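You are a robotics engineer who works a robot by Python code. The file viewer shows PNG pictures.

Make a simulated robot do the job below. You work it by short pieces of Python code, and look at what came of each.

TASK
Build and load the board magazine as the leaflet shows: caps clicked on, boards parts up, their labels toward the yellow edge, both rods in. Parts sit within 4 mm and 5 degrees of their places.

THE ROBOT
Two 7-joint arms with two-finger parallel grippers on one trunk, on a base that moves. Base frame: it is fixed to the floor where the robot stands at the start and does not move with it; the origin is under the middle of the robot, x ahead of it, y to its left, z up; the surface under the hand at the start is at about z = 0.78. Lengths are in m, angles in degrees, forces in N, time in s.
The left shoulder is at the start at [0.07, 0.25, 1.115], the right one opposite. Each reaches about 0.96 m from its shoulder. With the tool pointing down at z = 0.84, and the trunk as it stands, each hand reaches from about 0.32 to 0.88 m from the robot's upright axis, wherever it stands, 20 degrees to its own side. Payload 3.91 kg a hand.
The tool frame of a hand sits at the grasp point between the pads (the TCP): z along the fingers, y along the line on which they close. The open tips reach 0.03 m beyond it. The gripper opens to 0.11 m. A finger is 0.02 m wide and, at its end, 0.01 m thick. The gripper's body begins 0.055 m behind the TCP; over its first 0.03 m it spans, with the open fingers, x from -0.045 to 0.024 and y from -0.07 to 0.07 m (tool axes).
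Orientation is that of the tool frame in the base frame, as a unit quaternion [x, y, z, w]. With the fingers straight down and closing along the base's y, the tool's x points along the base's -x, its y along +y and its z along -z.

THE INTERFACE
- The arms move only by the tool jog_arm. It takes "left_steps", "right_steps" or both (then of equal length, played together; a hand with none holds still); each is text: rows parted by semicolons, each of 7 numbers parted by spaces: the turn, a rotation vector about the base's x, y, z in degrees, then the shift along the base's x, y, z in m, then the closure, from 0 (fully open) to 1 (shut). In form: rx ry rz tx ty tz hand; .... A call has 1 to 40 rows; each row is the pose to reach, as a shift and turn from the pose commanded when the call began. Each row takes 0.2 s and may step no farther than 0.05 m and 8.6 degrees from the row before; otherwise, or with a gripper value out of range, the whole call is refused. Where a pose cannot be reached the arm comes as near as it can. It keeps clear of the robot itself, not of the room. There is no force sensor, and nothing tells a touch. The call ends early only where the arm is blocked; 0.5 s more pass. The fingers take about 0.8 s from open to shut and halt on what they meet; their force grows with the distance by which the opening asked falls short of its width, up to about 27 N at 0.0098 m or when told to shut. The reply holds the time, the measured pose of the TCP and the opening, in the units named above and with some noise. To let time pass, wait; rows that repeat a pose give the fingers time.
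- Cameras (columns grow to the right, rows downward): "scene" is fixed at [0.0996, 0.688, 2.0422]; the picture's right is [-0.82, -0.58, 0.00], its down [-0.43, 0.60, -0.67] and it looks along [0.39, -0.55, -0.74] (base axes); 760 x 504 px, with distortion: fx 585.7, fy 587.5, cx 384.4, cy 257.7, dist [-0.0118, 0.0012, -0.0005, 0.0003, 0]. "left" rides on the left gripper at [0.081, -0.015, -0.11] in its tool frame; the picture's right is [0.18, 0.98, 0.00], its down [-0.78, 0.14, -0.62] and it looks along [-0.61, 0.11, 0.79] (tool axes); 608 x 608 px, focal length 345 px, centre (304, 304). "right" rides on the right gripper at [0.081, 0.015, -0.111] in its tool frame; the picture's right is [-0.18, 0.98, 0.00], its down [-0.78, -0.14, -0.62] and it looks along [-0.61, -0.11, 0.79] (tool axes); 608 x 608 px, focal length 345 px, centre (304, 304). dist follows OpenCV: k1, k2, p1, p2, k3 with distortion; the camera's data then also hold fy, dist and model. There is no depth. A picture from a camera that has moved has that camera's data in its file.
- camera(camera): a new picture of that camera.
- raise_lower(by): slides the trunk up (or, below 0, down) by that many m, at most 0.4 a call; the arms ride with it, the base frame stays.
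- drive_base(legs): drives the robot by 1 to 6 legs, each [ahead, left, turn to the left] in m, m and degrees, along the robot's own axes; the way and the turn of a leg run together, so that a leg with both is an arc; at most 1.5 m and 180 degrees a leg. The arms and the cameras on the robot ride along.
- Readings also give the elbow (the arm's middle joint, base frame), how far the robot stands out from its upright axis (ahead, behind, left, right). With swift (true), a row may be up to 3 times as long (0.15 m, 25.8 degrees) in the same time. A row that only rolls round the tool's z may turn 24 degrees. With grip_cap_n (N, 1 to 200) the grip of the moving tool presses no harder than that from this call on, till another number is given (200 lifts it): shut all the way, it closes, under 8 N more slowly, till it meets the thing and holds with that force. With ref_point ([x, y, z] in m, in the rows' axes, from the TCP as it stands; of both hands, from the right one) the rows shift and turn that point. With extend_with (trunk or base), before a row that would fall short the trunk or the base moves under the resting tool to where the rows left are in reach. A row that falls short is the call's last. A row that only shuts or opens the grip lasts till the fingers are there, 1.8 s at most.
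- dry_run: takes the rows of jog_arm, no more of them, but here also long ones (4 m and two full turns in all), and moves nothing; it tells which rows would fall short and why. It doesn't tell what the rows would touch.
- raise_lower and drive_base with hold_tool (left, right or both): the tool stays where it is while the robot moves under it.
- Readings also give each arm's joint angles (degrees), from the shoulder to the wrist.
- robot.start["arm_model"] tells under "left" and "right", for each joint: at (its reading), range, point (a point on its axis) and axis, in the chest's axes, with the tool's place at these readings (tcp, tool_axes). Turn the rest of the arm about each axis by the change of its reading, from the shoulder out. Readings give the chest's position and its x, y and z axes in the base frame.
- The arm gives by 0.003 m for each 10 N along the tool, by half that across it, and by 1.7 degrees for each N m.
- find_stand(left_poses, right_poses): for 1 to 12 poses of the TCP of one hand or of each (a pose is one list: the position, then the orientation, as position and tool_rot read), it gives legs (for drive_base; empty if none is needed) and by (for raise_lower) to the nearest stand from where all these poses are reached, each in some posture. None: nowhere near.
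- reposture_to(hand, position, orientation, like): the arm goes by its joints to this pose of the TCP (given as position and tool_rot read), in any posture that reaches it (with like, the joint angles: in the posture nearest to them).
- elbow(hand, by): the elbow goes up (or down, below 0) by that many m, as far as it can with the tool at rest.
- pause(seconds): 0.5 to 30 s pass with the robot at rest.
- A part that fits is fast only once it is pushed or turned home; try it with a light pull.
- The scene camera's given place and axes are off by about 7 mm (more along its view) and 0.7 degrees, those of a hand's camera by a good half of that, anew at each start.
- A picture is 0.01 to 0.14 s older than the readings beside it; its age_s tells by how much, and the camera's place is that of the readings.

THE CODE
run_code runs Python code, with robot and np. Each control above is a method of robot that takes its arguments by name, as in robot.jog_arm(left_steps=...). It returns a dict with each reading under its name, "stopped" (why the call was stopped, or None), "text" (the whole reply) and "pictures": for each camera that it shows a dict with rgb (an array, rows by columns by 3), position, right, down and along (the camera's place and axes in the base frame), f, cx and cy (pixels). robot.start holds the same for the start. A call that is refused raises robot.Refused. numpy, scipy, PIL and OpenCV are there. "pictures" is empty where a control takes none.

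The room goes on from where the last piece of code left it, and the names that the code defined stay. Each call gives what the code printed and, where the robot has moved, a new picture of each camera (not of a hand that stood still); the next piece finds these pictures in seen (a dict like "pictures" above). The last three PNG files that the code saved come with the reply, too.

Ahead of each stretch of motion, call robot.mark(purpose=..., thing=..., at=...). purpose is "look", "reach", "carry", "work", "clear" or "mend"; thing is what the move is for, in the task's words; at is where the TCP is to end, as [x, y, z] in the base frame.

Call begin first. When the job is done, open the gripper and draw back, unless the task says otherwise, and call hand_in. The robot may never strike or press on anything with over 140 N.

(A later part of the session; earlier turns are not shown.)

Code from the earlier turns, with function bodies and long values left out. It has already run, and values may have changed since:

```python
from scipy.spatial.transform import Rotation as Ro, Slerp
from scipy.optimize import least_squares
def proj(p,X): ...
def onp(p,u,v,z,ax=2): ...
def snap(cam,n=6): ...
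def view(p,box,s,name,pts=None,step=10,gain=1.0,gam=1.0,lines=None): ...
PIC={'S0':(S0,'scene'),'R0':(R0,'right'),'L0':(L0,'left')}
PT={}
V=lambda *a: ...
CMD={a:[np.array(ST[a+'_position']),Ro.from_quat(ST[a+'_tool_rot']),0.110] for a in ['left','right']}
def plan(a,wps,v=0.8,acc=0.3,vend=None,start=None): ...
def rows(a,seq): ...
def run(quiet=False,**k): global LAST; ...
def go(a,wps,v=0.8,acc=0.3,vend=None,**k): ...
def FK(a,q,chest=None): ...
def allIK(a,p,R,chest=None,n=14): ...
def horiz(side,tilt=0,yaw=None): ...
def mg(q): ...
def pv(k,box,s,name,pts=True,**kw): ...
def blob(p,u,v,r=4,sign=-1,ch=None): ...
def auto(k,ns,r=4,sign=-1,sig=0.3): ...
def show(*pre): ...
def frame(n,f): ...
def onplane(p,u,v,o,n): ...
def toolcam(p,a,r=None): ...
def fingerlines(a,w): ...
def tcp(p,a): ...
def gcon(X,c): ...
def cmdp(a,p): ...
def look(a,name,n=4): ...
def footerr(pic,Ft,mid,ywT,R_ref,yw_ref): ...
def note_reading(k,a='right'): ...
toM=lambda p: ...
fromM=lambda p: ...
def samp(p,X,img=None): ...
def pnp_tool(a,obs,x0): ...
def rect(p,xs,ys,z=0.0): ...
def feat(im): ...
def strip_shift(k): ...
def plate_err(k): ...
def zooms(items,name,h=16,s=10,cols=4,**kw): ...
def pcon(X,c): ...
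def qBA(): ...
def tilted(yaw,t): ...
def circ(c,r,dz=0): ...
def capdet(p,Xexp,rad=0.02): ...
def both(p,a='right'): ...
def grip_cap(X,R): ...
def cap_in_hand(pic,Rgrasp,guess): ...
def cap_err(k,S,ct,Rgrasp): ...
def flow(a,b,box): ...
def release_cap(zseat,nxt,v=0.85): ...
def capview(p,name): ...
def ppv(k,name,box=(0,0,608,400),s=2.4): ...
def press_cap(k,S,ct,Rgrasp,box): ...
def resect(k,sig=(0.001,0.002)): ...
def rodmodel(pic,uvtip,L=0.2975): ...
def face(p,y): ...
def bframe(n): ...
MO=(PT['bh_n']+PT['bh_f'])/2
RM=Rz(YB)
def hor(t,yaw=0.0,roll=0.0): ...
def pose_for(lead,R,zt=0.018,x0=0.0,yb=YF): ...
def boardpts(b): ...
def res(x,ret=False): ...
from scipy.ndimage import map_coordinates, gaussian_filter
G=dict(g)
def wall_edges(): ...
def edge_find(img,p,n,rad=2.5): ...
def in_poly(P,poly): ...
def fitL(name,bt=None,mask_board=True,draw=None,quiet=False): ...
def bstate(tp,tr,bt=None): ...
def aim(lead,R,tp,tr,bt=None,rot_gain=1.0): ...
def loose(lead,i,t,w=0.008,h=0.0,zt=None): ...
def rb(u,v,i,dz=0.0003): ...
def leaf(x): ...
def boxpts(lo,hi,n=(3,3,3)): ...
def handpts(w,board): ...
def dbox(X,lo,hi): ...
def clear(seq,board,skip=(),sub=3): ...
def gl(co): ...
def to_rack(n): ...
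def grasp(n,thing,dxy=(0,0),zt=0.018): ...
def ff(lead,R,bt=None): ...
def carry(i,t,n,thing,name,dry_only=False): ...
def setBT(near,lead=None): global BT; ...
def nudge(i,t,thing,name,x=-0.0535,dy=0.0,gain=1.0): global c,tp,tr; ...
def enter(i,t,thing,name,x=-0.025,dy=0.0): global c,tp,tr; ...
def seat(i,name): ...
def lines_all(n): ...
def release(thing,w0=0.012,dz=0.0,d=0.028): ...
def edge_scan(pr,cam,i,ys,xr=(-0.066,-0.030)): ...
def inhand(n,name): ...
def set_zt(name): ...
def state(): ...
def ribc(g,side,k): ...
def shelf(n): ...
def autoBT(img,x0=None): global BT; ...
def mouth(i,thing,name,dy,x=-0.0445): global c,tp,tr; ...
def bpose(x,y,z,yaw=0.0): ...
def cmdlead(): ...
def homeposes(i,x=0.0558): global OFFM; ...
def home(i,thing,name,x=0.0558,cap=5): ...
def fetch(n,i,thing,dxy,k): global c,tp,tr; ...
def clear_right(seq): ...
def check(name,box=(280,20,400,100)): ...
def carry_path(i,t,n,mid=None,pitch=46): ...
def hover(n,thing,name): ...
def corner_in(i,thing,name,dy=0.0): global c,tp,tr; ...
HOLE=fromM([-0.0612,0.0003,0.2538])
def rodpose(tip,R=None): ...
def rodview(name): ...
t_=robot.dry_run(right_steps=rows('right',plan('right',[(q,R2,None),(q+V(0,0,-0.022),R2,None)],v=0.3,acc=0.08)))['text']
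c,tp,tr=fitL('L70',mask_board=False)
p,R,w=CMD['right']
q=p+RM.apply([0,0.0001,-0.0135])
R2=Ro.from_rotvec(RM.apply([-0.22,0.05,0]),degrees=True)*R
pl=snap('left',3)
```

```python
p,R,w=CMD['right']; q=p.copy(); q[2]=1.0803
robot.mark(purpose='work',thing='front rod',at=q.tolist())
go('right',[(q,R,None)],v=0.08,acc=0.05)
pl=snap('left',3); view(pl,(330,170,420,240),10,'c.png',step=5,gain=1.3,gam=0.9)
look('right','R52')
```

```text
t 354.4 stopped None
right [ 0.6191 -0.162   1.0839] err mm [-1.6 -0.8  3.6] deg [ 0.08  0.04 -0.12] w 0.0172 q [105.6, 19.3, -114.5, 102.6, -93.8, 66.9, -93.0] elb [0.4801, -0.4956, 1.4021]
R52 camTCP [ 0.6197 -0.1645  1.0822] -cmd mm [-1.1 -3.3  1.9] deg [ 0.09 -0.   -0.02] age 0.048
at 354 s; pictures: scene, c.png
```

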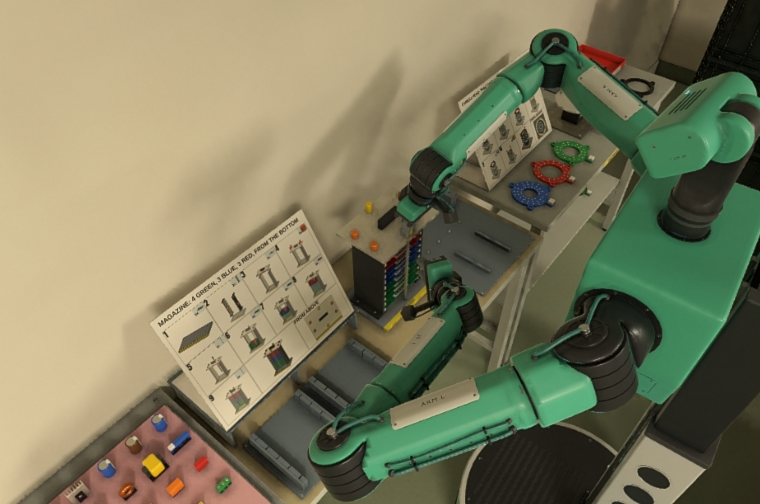

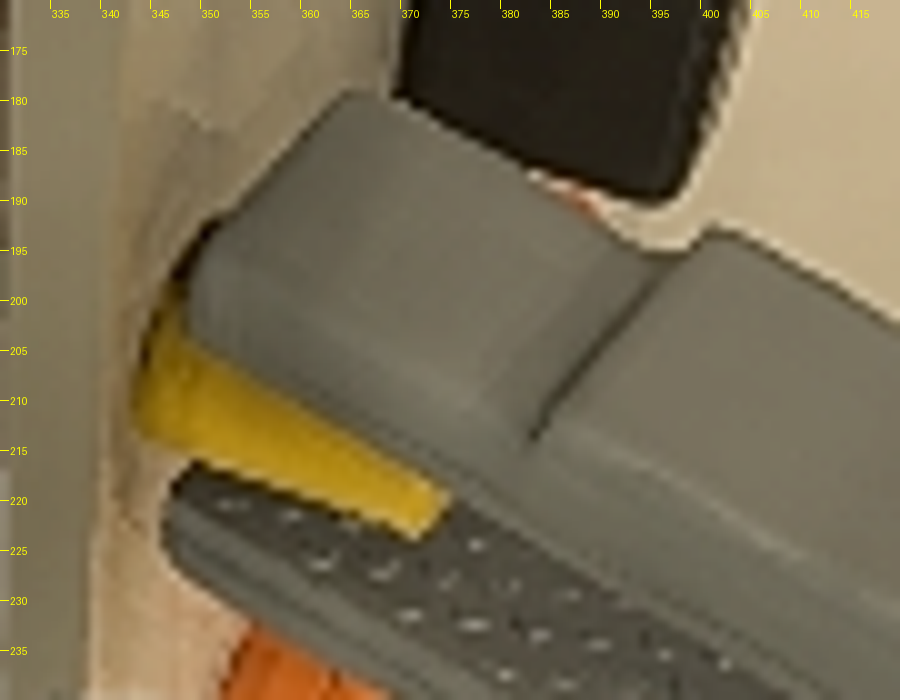

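```python
p,R,w=CMD['right']; p1=p+V(0,0,0.002); ax=R.apply([0,0,1])
wr=[(p1-ax*0.045,R,0.04,0.02),(V(0.535,-0.29,1.16),tilted(22,28),0.11)]
seqR=[(p1,R,0.036)]+plan('right',wr,v=0.6,acc=0.25,start=(p1,R,0.036))
wl=[(fromM([-0.205,0.125,0.25]),hor(18,-32),0.11)]
seqL=[tuple(CMD['left'])]+plan('left',wl,v=0.4,acc=0.2)
n=max(len(seqL),len(seqR)); sL=seqL+[seqL[-1]]*(n-len(seqL)); sR=seqR+[seqR[-1]]*(n-len(seqR))
t_=robot.dry_run(left_steps=rows('left',sL),right_steps=rows('right',sR))['text']; print(t_); clear(seqL,False); assert 'every row' in t_
robot.mark(purpose='clear',thing='front rod',at=wr[-1][0].tolist())
run(right=seqR[:1],quiet=True)
run(left=seqL[1:],right=seqR[1:])
look('left','L71',8); c,tp,tr=fitL('L71',mask_board=False); view(c,(0,0,520,330),2.9,'a.png',step=20,gain=1.4,gam=0.85)
look('right','R53',8); view(PIC['R53'][0],(100,0,560,360),3.2,'b.png',step=20,gain=1.1)
ps=snap('scene',6); view(ps,(300,160,480,350),7,'c.png',step=0,gain=1.2)
```

```text
every row is in reach
rows 9 {}
t 358.3 stopped None
left [ 0.4897 -0.0297  1.0433] err mm [ 0.5 -0.5 -0.4] deg [ 0.05  0.34 -0.02] w 0.1101 q [53.3, 55.6, -94.9, 139.0, -22.5, -51.4, -6.2] elb [0.3007, 0.4366, 1.1602]
right [ 0.5341 -0.2892  1.1619] err mm [-0.9  0.8  1.9] deg [-0.16  0.15 -0.05] w 0.1077 q [117.4, 49.1, -115.9, 132.9, -106.5, 61.4, -113.5] elb [0.3607, -0.6704, 1.4256]
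L71 camTCP [ 0.4892 -0.0298  1.0426] -cmd mm [-0.1 -0.6 -1.1] deg [0.09 0.15 0.  ] age 0.02
L71 n 204 med res 0.16 e [-0.21 -0.14 -0.02] [ 1.2 -0.8 -0.1] tcp-cmd(M) mm [ 0.5 -0.4 -0.4] deg [ 0.12  0.23 -0.23]
R53 camTCP [ 0.5337 -0.2909  1.1604] -cmd mm [-1.3 -0.9  0.4] deg [-0.2   0.2   0.04] age 0.032
at 358 s; pictures: scene, right, left, a.png, b.png, c.png
```

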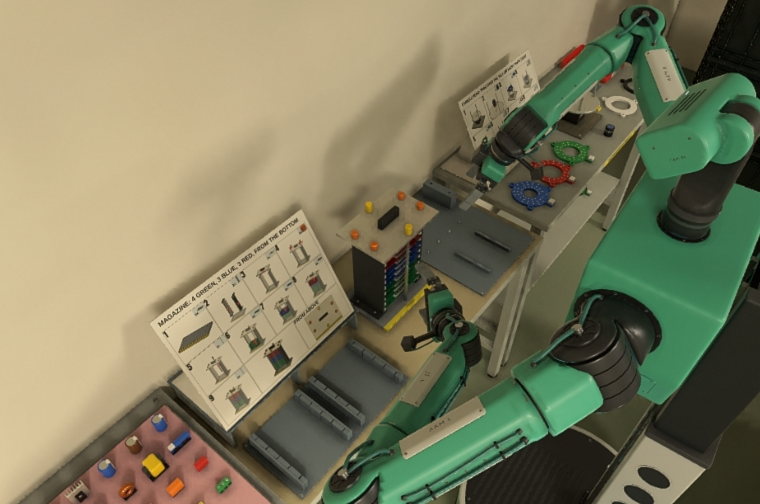

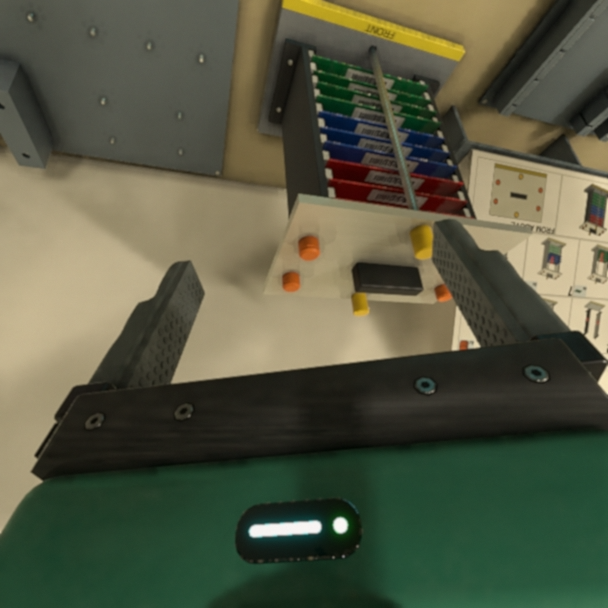

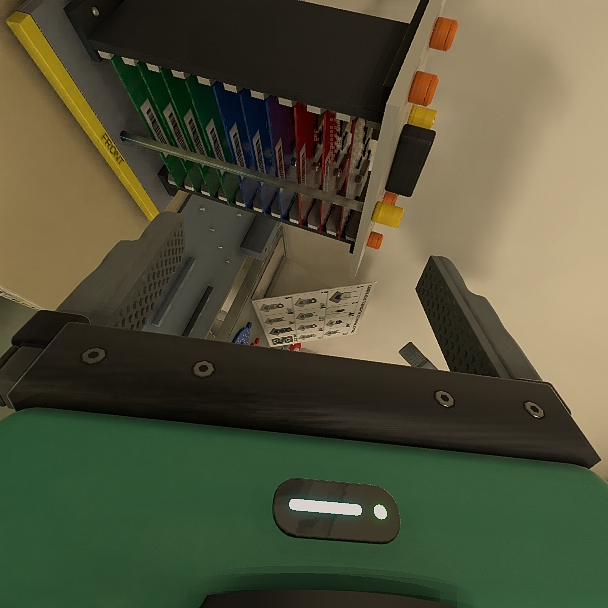

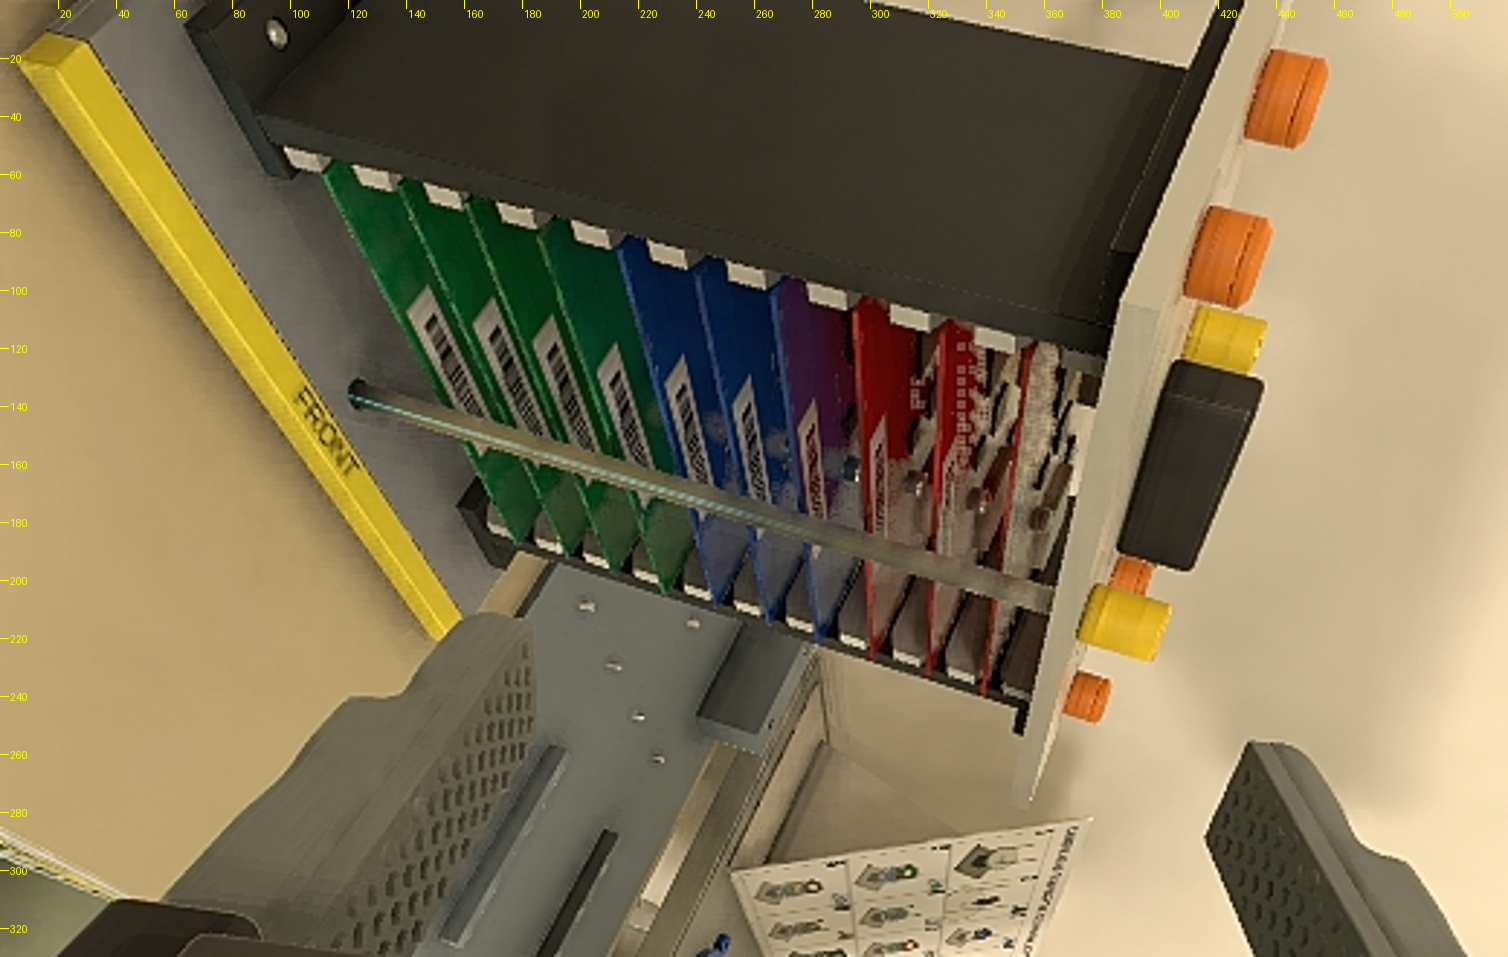

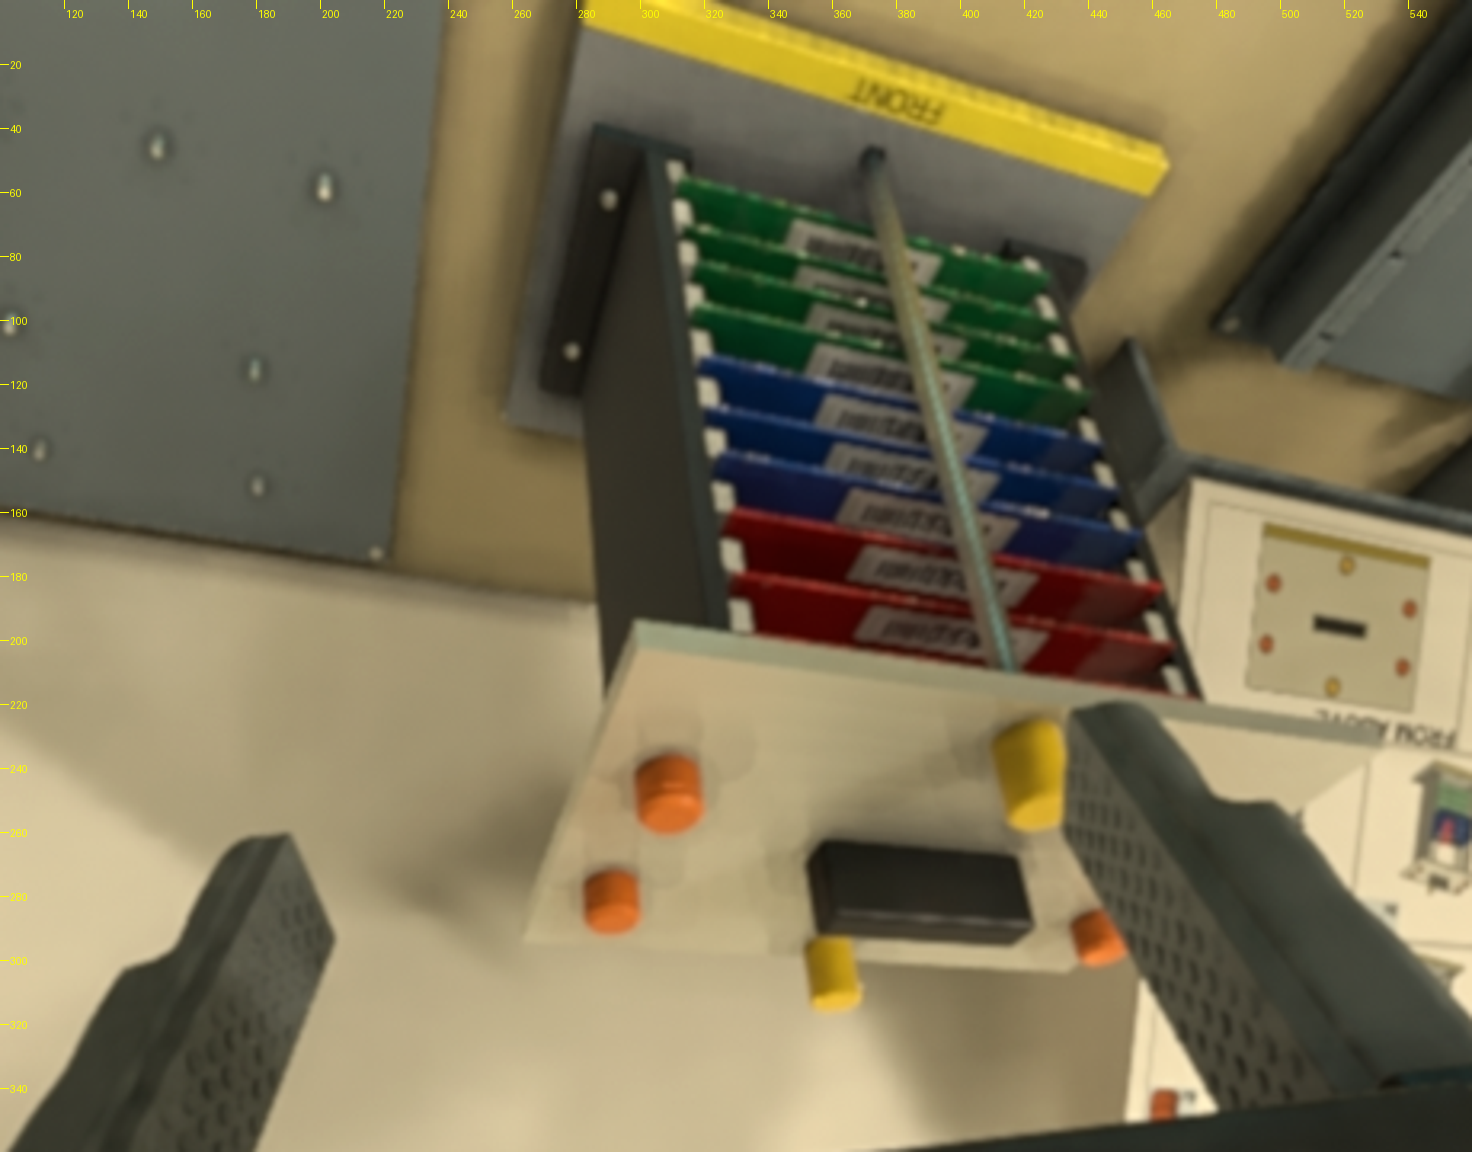

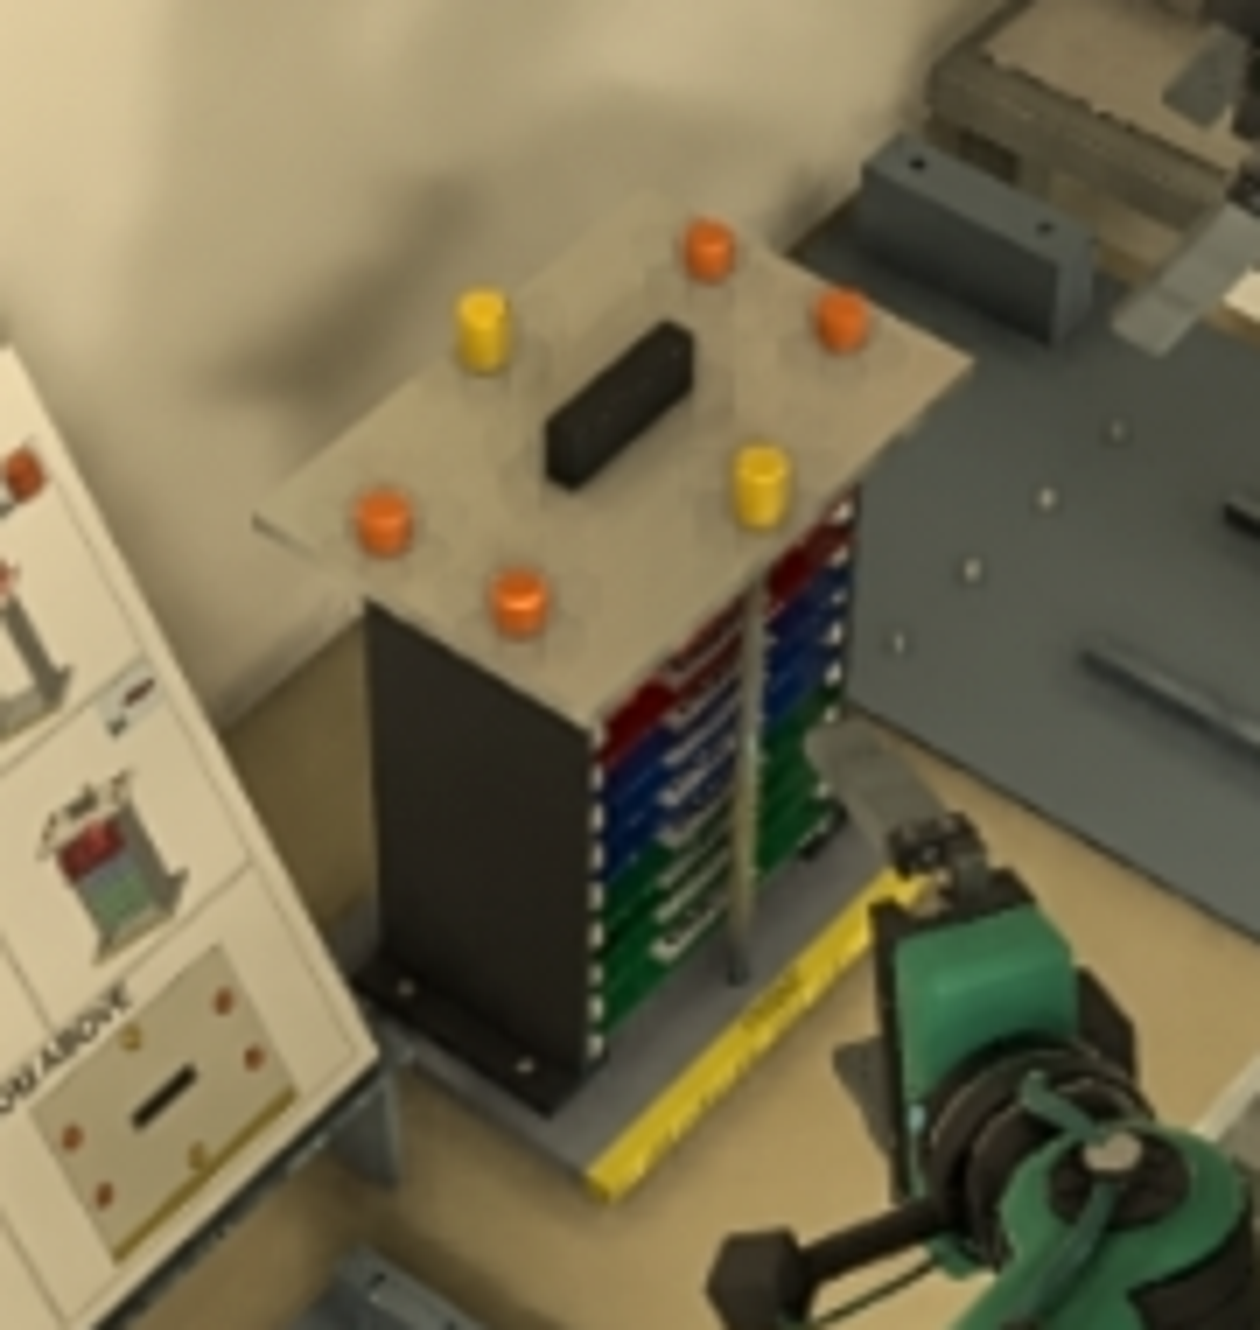

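```python
c66,_,_=fitL('L66',mask_board=False,quiet=True); img=c66['rgb'].astype(float)
print('base hole in this picture',(toM(onp(c66,*blob(c66,89,115.5,5),MO[2]))*1e3).round(1))
for i in range(10):
    z=G['z0']+0.022*i+0.0001; xs=np.arange(-0.058,-0.028,0.00025); prof=[]
    for y in (-0.0265,-0.0255,0.0245,0.0255):
        uv=proj(c66,fromM(np.stack([xs,xs*0+y,xs*0+z],1))); v=np.array([map_coordinates(img[...,ch],[uv[:,1]-.5,uv[:,0]-.5],order=1) for ch in range(3)]).min(0); prof.append(v)
    pf=np.mean(prof,0); m=pf>(pf.max()+np.percentile(pf,10))/2
    from scipy.ndimage import label as lab_
    L_,n_=lab_(m); k=np.argmax(np.bincount(L_)[1:])+1; xx=xs[L_==k]*1e3
    print(i,'label from',xx.min().round(1),'to',xx.max().round(1),'-> board centre x mm',round(xx.min()-3+55,1))
pts=[fromM([sx*0.0615,0.0003,0.2538+h]) for sx in(-1,1) for h in (0,0.0238)]+[PT[k] for k in('C_fl','C_fr','C_nr')]+[PT['S_nl']+V(0,0,0.0075)]
view(c,(345,0,475,290),5,'a.png',step=10,gain=1.2,gam=0.9,pts=proj(c,pts))
view(c,(0,0,200,230),6,'b.png',step=10,gain=1.8,gam=0.75)
```

```text
base hole in this picture [-63.1   0.9   0. ]
0 label from -50.8 to -38.0 -> board centre x mm 1.2
1 label from -48.5 to -38.0 -> board centre x mm 3.5
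2 label from -50.2 to -38.5 -> board centre x mm 1.8
3 label from -51.5 to -38.7 -> board centre x mm 0.5
4 label from -49.7 to -36.7 -> board centre x mm 2.3
5 label from -50.0 to -37.0 -> board centre x mm 2.0
6 label from -52.2 to -39.2 -> board centre x mm -0.2
7 label from -51.5 to -39.5 -> board centre x mm 0.5
8 label from -50.5 to -37.7 -> board centre x mm 1.5
9 label from -50.5 to -46.5 -> board centre x mm 1.5
at 358 s; pictures: a.png, b.png
```

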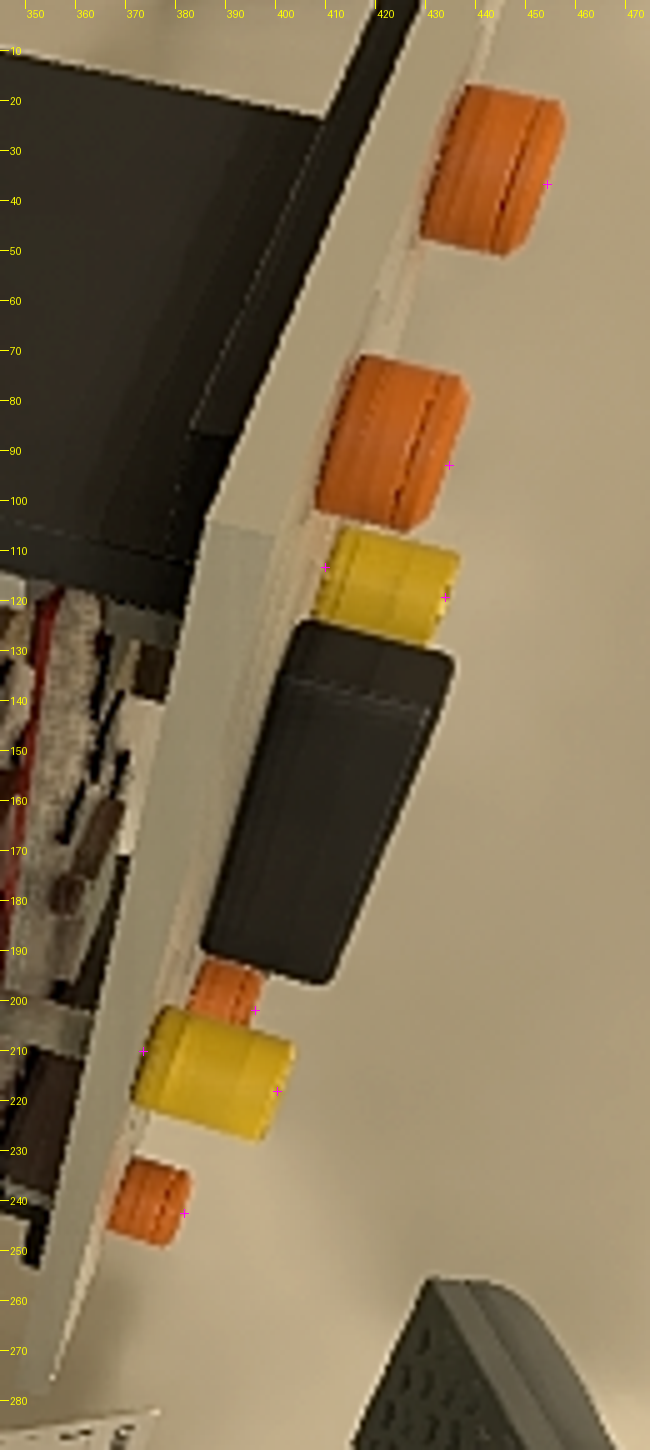

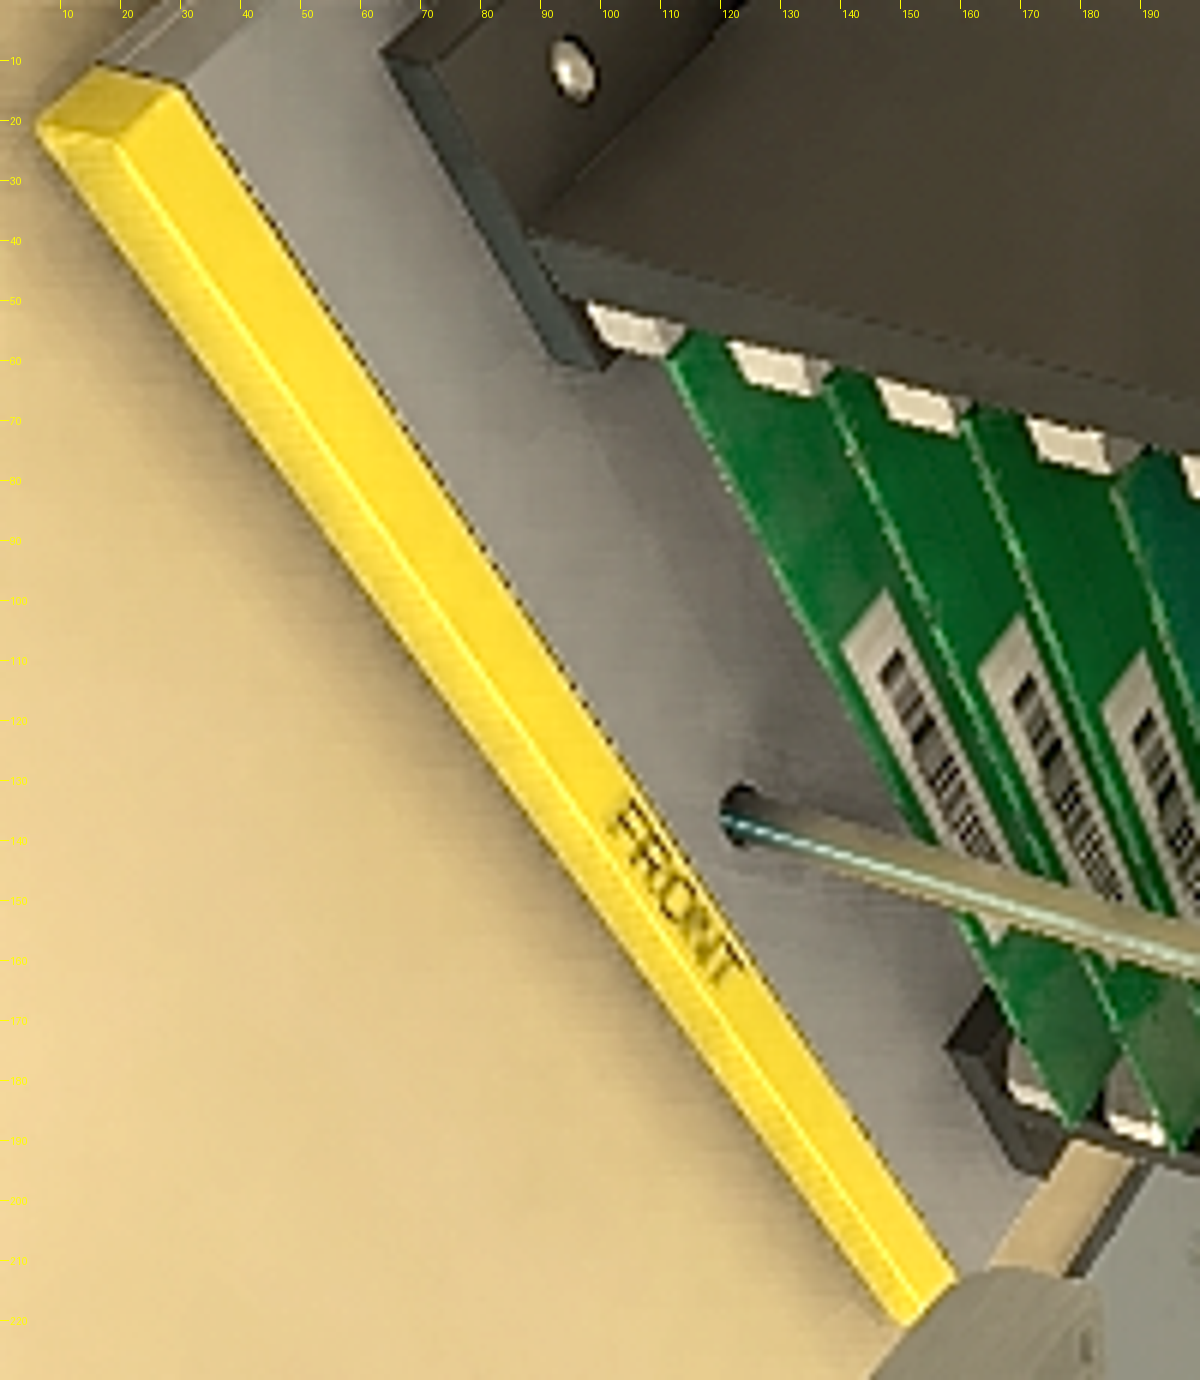

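```python
names=['L35','L38','L39','L42','L43','L44','L47','L48','L52','L53','L57','L62','L66','L70','L71']
CAMS={k:fitL(k,mask_board=(k not in('L66','L70','L71')),quiet=True)[0] for k in names}
def sub_edge(img,uv,n,rad,sign):
    t=np.arange(-rad-1,rad+1.01,0.2); d=np.array([-n[1],n[0]])
    pr=np.mean([map_coordinates(img,[(uv[1]+t*n[1]+o*d[1])-.5,(uv[0]+t*n[0]+o*d[0])-.5],order=1) for o in(-1,0,1)],0)
    gr=sign*(pr[4:]-pr[:-4]); tt=t[2:-2]; j=np.argmax(gr)
    if j<2 or j>len(gr)-3 or gr[j]<10: return None
    w=np.clip(gr[max(0,j-5):j+6]-0.4*gr[j],0,None); return (w@tt[max(0,j-5):j+6])/w.sum()
def fit_label(i,x0):
    b=np.array([x0,0.0,G['z0']+0.022*i+0.0002,0.0,0.030])  # front edge x, centre y, z, yaw, half width
    def pt(b,dx,dy): return fromM([b[0]+dx-b[3]*dy,b[1]+dy+b[3]*dx,b[2]])
    for rad in (2.5,1.5,1.2):
        M=[]
        for k,cm in CAMS.items():
            if toM(cm['position'])[2]-b[2]<0.035: continue
            img=cm['rgb'].astype(float)[...,0] if i<7 else cm['rgb'].astype(float)[...,1]
            S=[((0,s*f),(0.001,0),'f',s*f) for s in (1,-1) for f in (0.5,0.65,0.8,0.92)]+[((dx,s),(0,-0.001*s),'s',s) for s in(1,-1) for dx in(0.002,0.004,0.006)]
            for (dx,fy),(nx,ny),kind,_ in S:
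                uv=proj(cm,pt(b,dx,fy*b[4]))[0]
                if not(5<uv[0]<600 and 5<uv[1]<310): continue
                a=proj(cm,pt(b,dx+(0.001 if kind=='s' else 0),fy*b[4]+(0.001 if kind=='f' else 0)))[0]-uv; a/=np.linalg.norm(a); n=np.array([-a[1],a[0]])
                if n@(proj(cm,pt(b,dx+nx,fy*b[4]+ny))[0]-uv)<0: n=-n
                q=sub_edge(img,uv,n,rad,1)
                if q is not None: M.append((k,dx,fy,uv+q*n,n))
        s=least_squares(lambda b: np.array([(proj(CAMS[k],pt(b,dx,fy*b[4]))[0]-u)@n/0.4 for k,dx,fy,u,n in M]),b,x_scale=0.001,loss='cauchy'); b=s.x
    J=s.jac; sd=np.sqrt(np.diag(np.linalg.inv(J.T@J)))
    print(i,'n',len(M),'med px',np.median(abs(s.fun)*0.4).round(2),'front x %.1f y %.1f z-slot %.1f yaw %.2f hw %.1f'%(b[0]*1e3,b[1]*1e3,(b[2]-G['z0']-0.022*i)*1e3,np.degrees(b[3]),b[4]*1e3),'sd',(sd[:3]*1e3).round(2))
    return b
LB={i:fit_label(i,x) for i,x in [(0,-0.0508),(1,-0.0486),(2,-0.0502),(3,-0.0515)]}
# board 0's lower front edge against the grey base
for k in ('L66','L70','L71','L47','L52','L57','L62'):
    cm=CAMS[k]; img=cm['rgb'].astype(float); xs=[]
    g_=img[...,0]
    for y in np.linspace(0.02,0.06,9):
        zb=LB[0][2]-0.0016; uv=proj(cm,fromM([-0.054,y,zb]))[0]
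        if not(6<uv[0]<600 and 6<uv[1]<310): continue
        a=proj(cm,fromM([-0.054,y+0.001,zb]))[0]-uv; a/=np.linalg.norm(a); n=np.array([-a[1],a[0]])
        if n@(proj(cm,fromM([-0.053,y,zb]))[0]-uv)<0: n=-n
        q=sub_edge(img[...,1]-img[...,0],uv,n,2.5,1)
        if q is not None: X=toM(onp(cm,*(uv+q*n),MO[2]+zb)); xs.append(X[0]+LB[0][3]*X[1])
    if xs: print(k,len(xs),'board 0 edge x',(np.median(xs)*1e3).round(1),'margin',((LB[0][0]-np.median(xs))*1e3).round(1))
```

```text
0 n 201 med px 0.1 front x -50.7 y 0.5 z-slot -0.3 yaw -0.15 hw 29.2 sd [0.13 0.07 0.08]
1 n 204 med px 0.1 front x -48.4 y 0.5 z-slot -0.3 yaw -0.41 hw 29.2 sd [0.12 0.07 0.06]
2 n 162 med px 0.09 front x -49.9 y 1.5 z-slot -0.4 yaw -0.66 hw 29.2 sd [0.14 0.09 0.07]
3 n 122 med px 0.1 front x -51.1 y -1.0 z-slot -0.5 yaw 0.16 hw 29.3 sd [0.15 0.11 0.08]
L66 9 board 0 edge x -53.8 margin 3.1
L70 9 board 0 edge x -53.8 margin 3.1
L71 9 board 0 edge x -53.8 margin 3.1
at 358 s; pictures: none, as the robot has not moved
```

```python
from PIL import Image
for c in ["scene","left","right"]:
    r = robot.camera(camera=c)
    im = r["pictures"][c]["rgb"]
    I = Image.fromarray(np.asarray(im).astype(np.uint8))
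    I = I.resize((I.width*2, I.height*2), Image.LANCZOS)
    I.save(f"final_{c}.png")
print(r["text"][:1500])
```

```text
taken
at 358 s; pictures: final_scene.png, final_left.png, final_right.png
```

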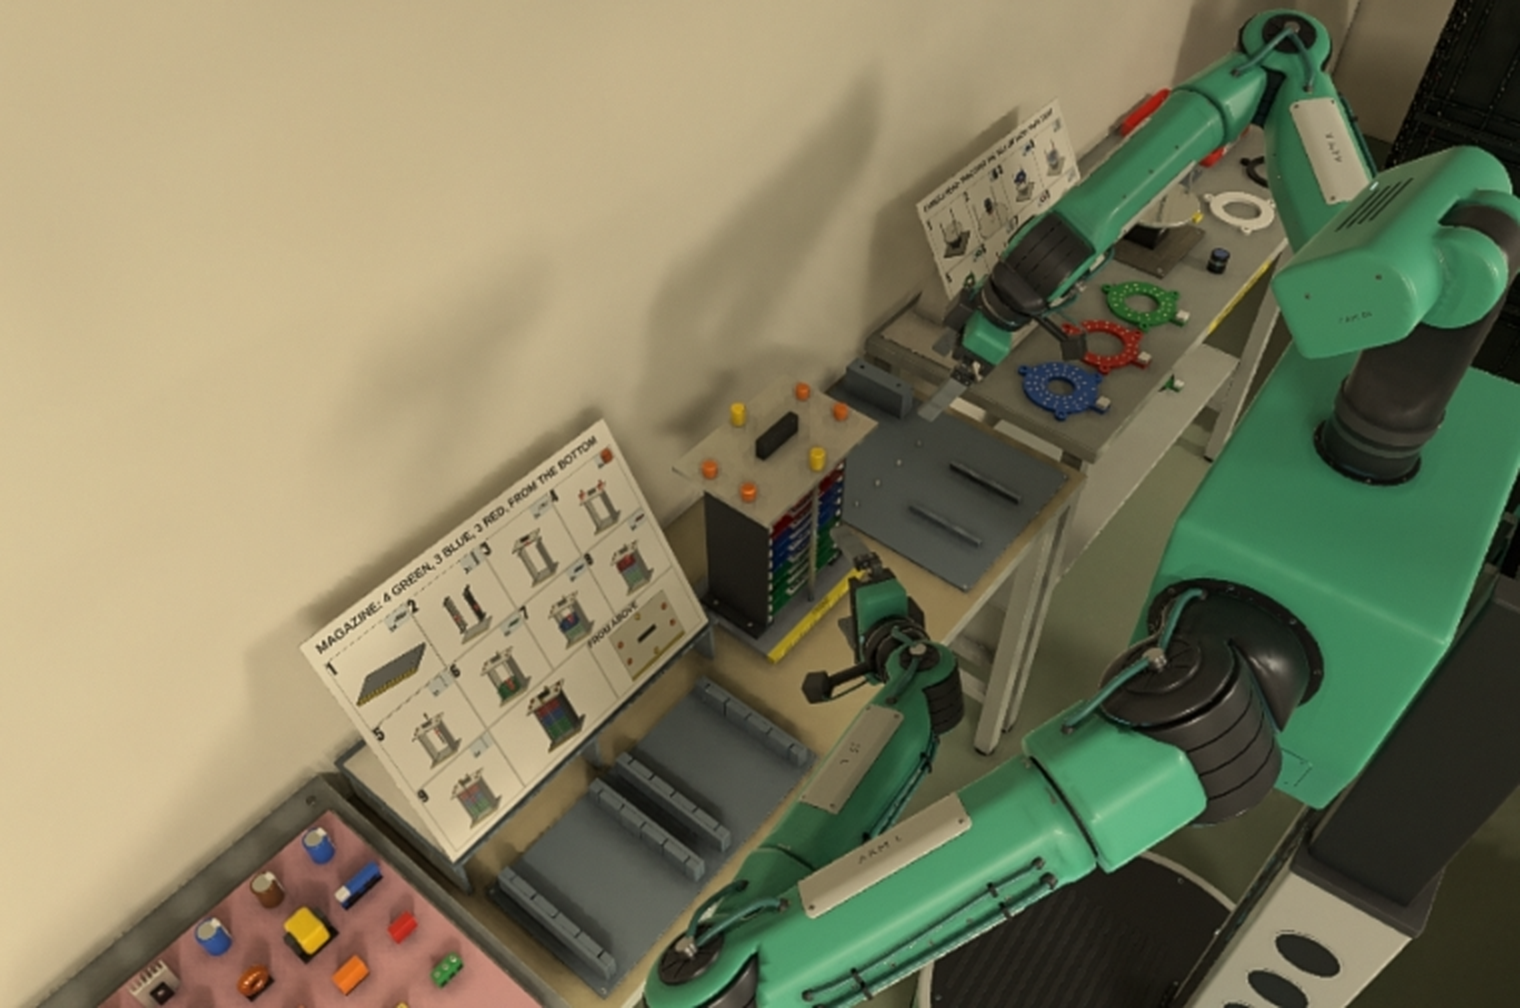

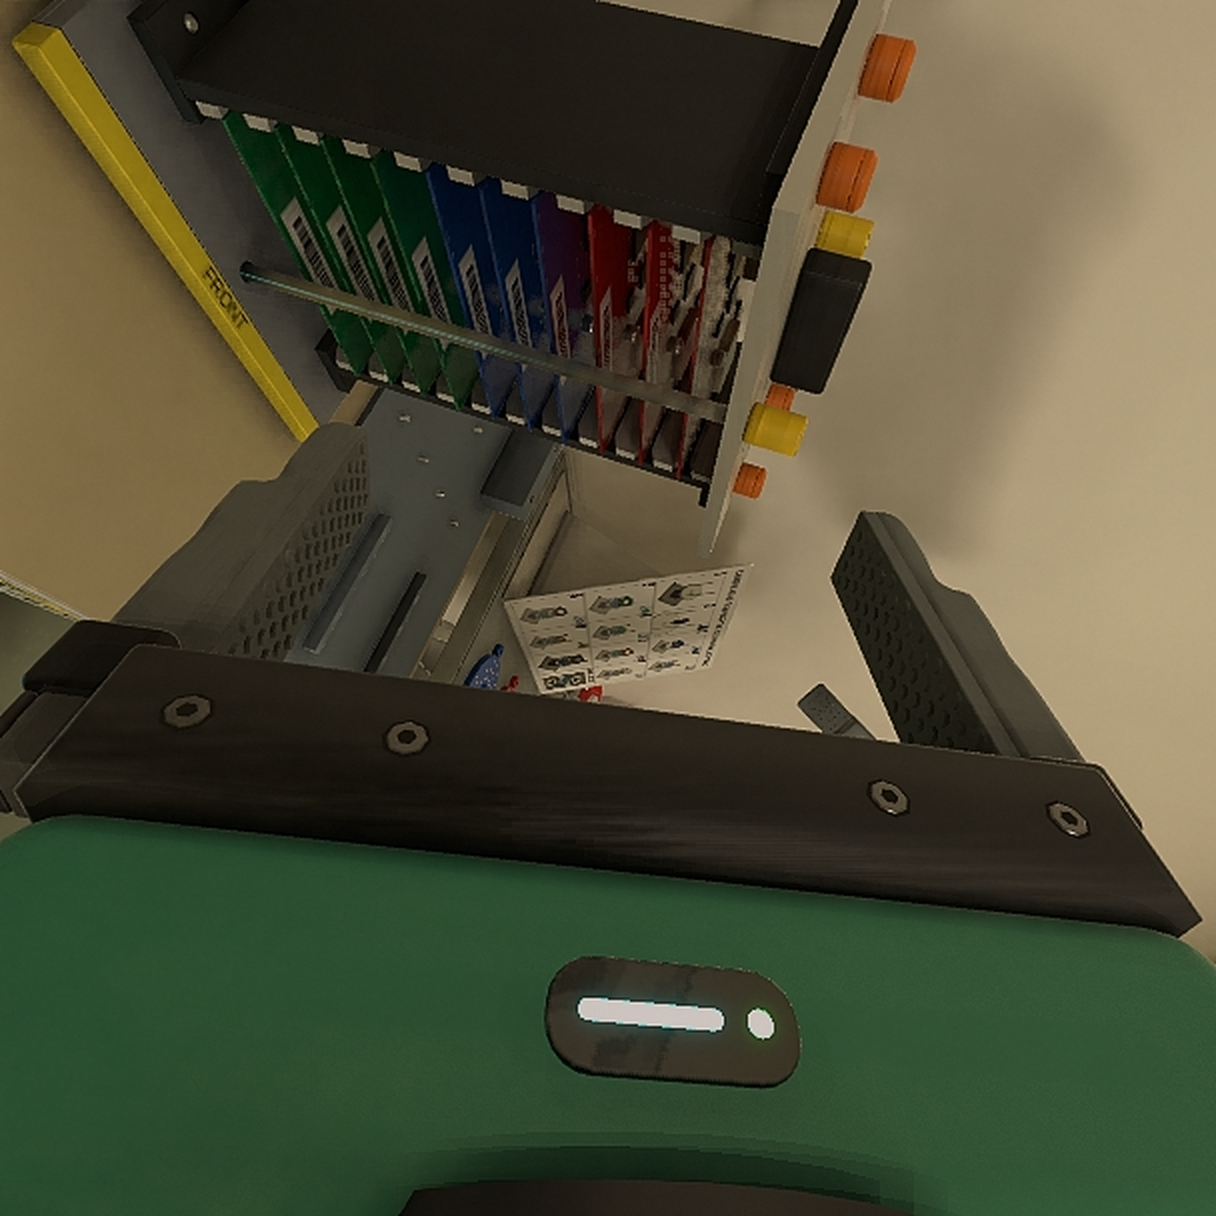

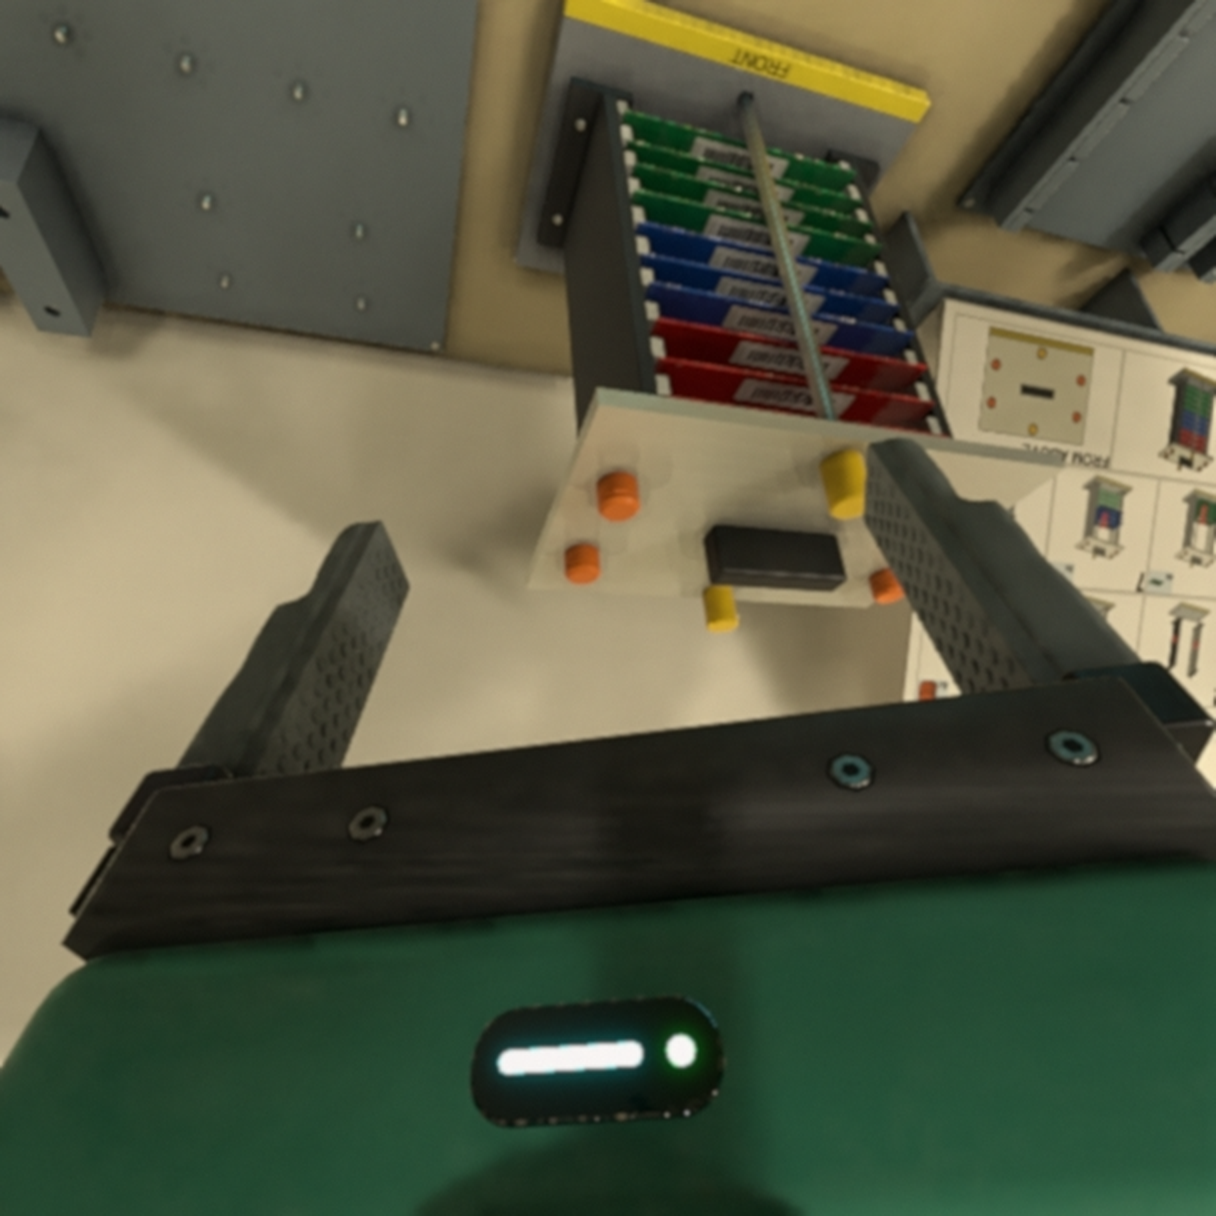

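Request:
hand_in()

```text
Handed in.
```

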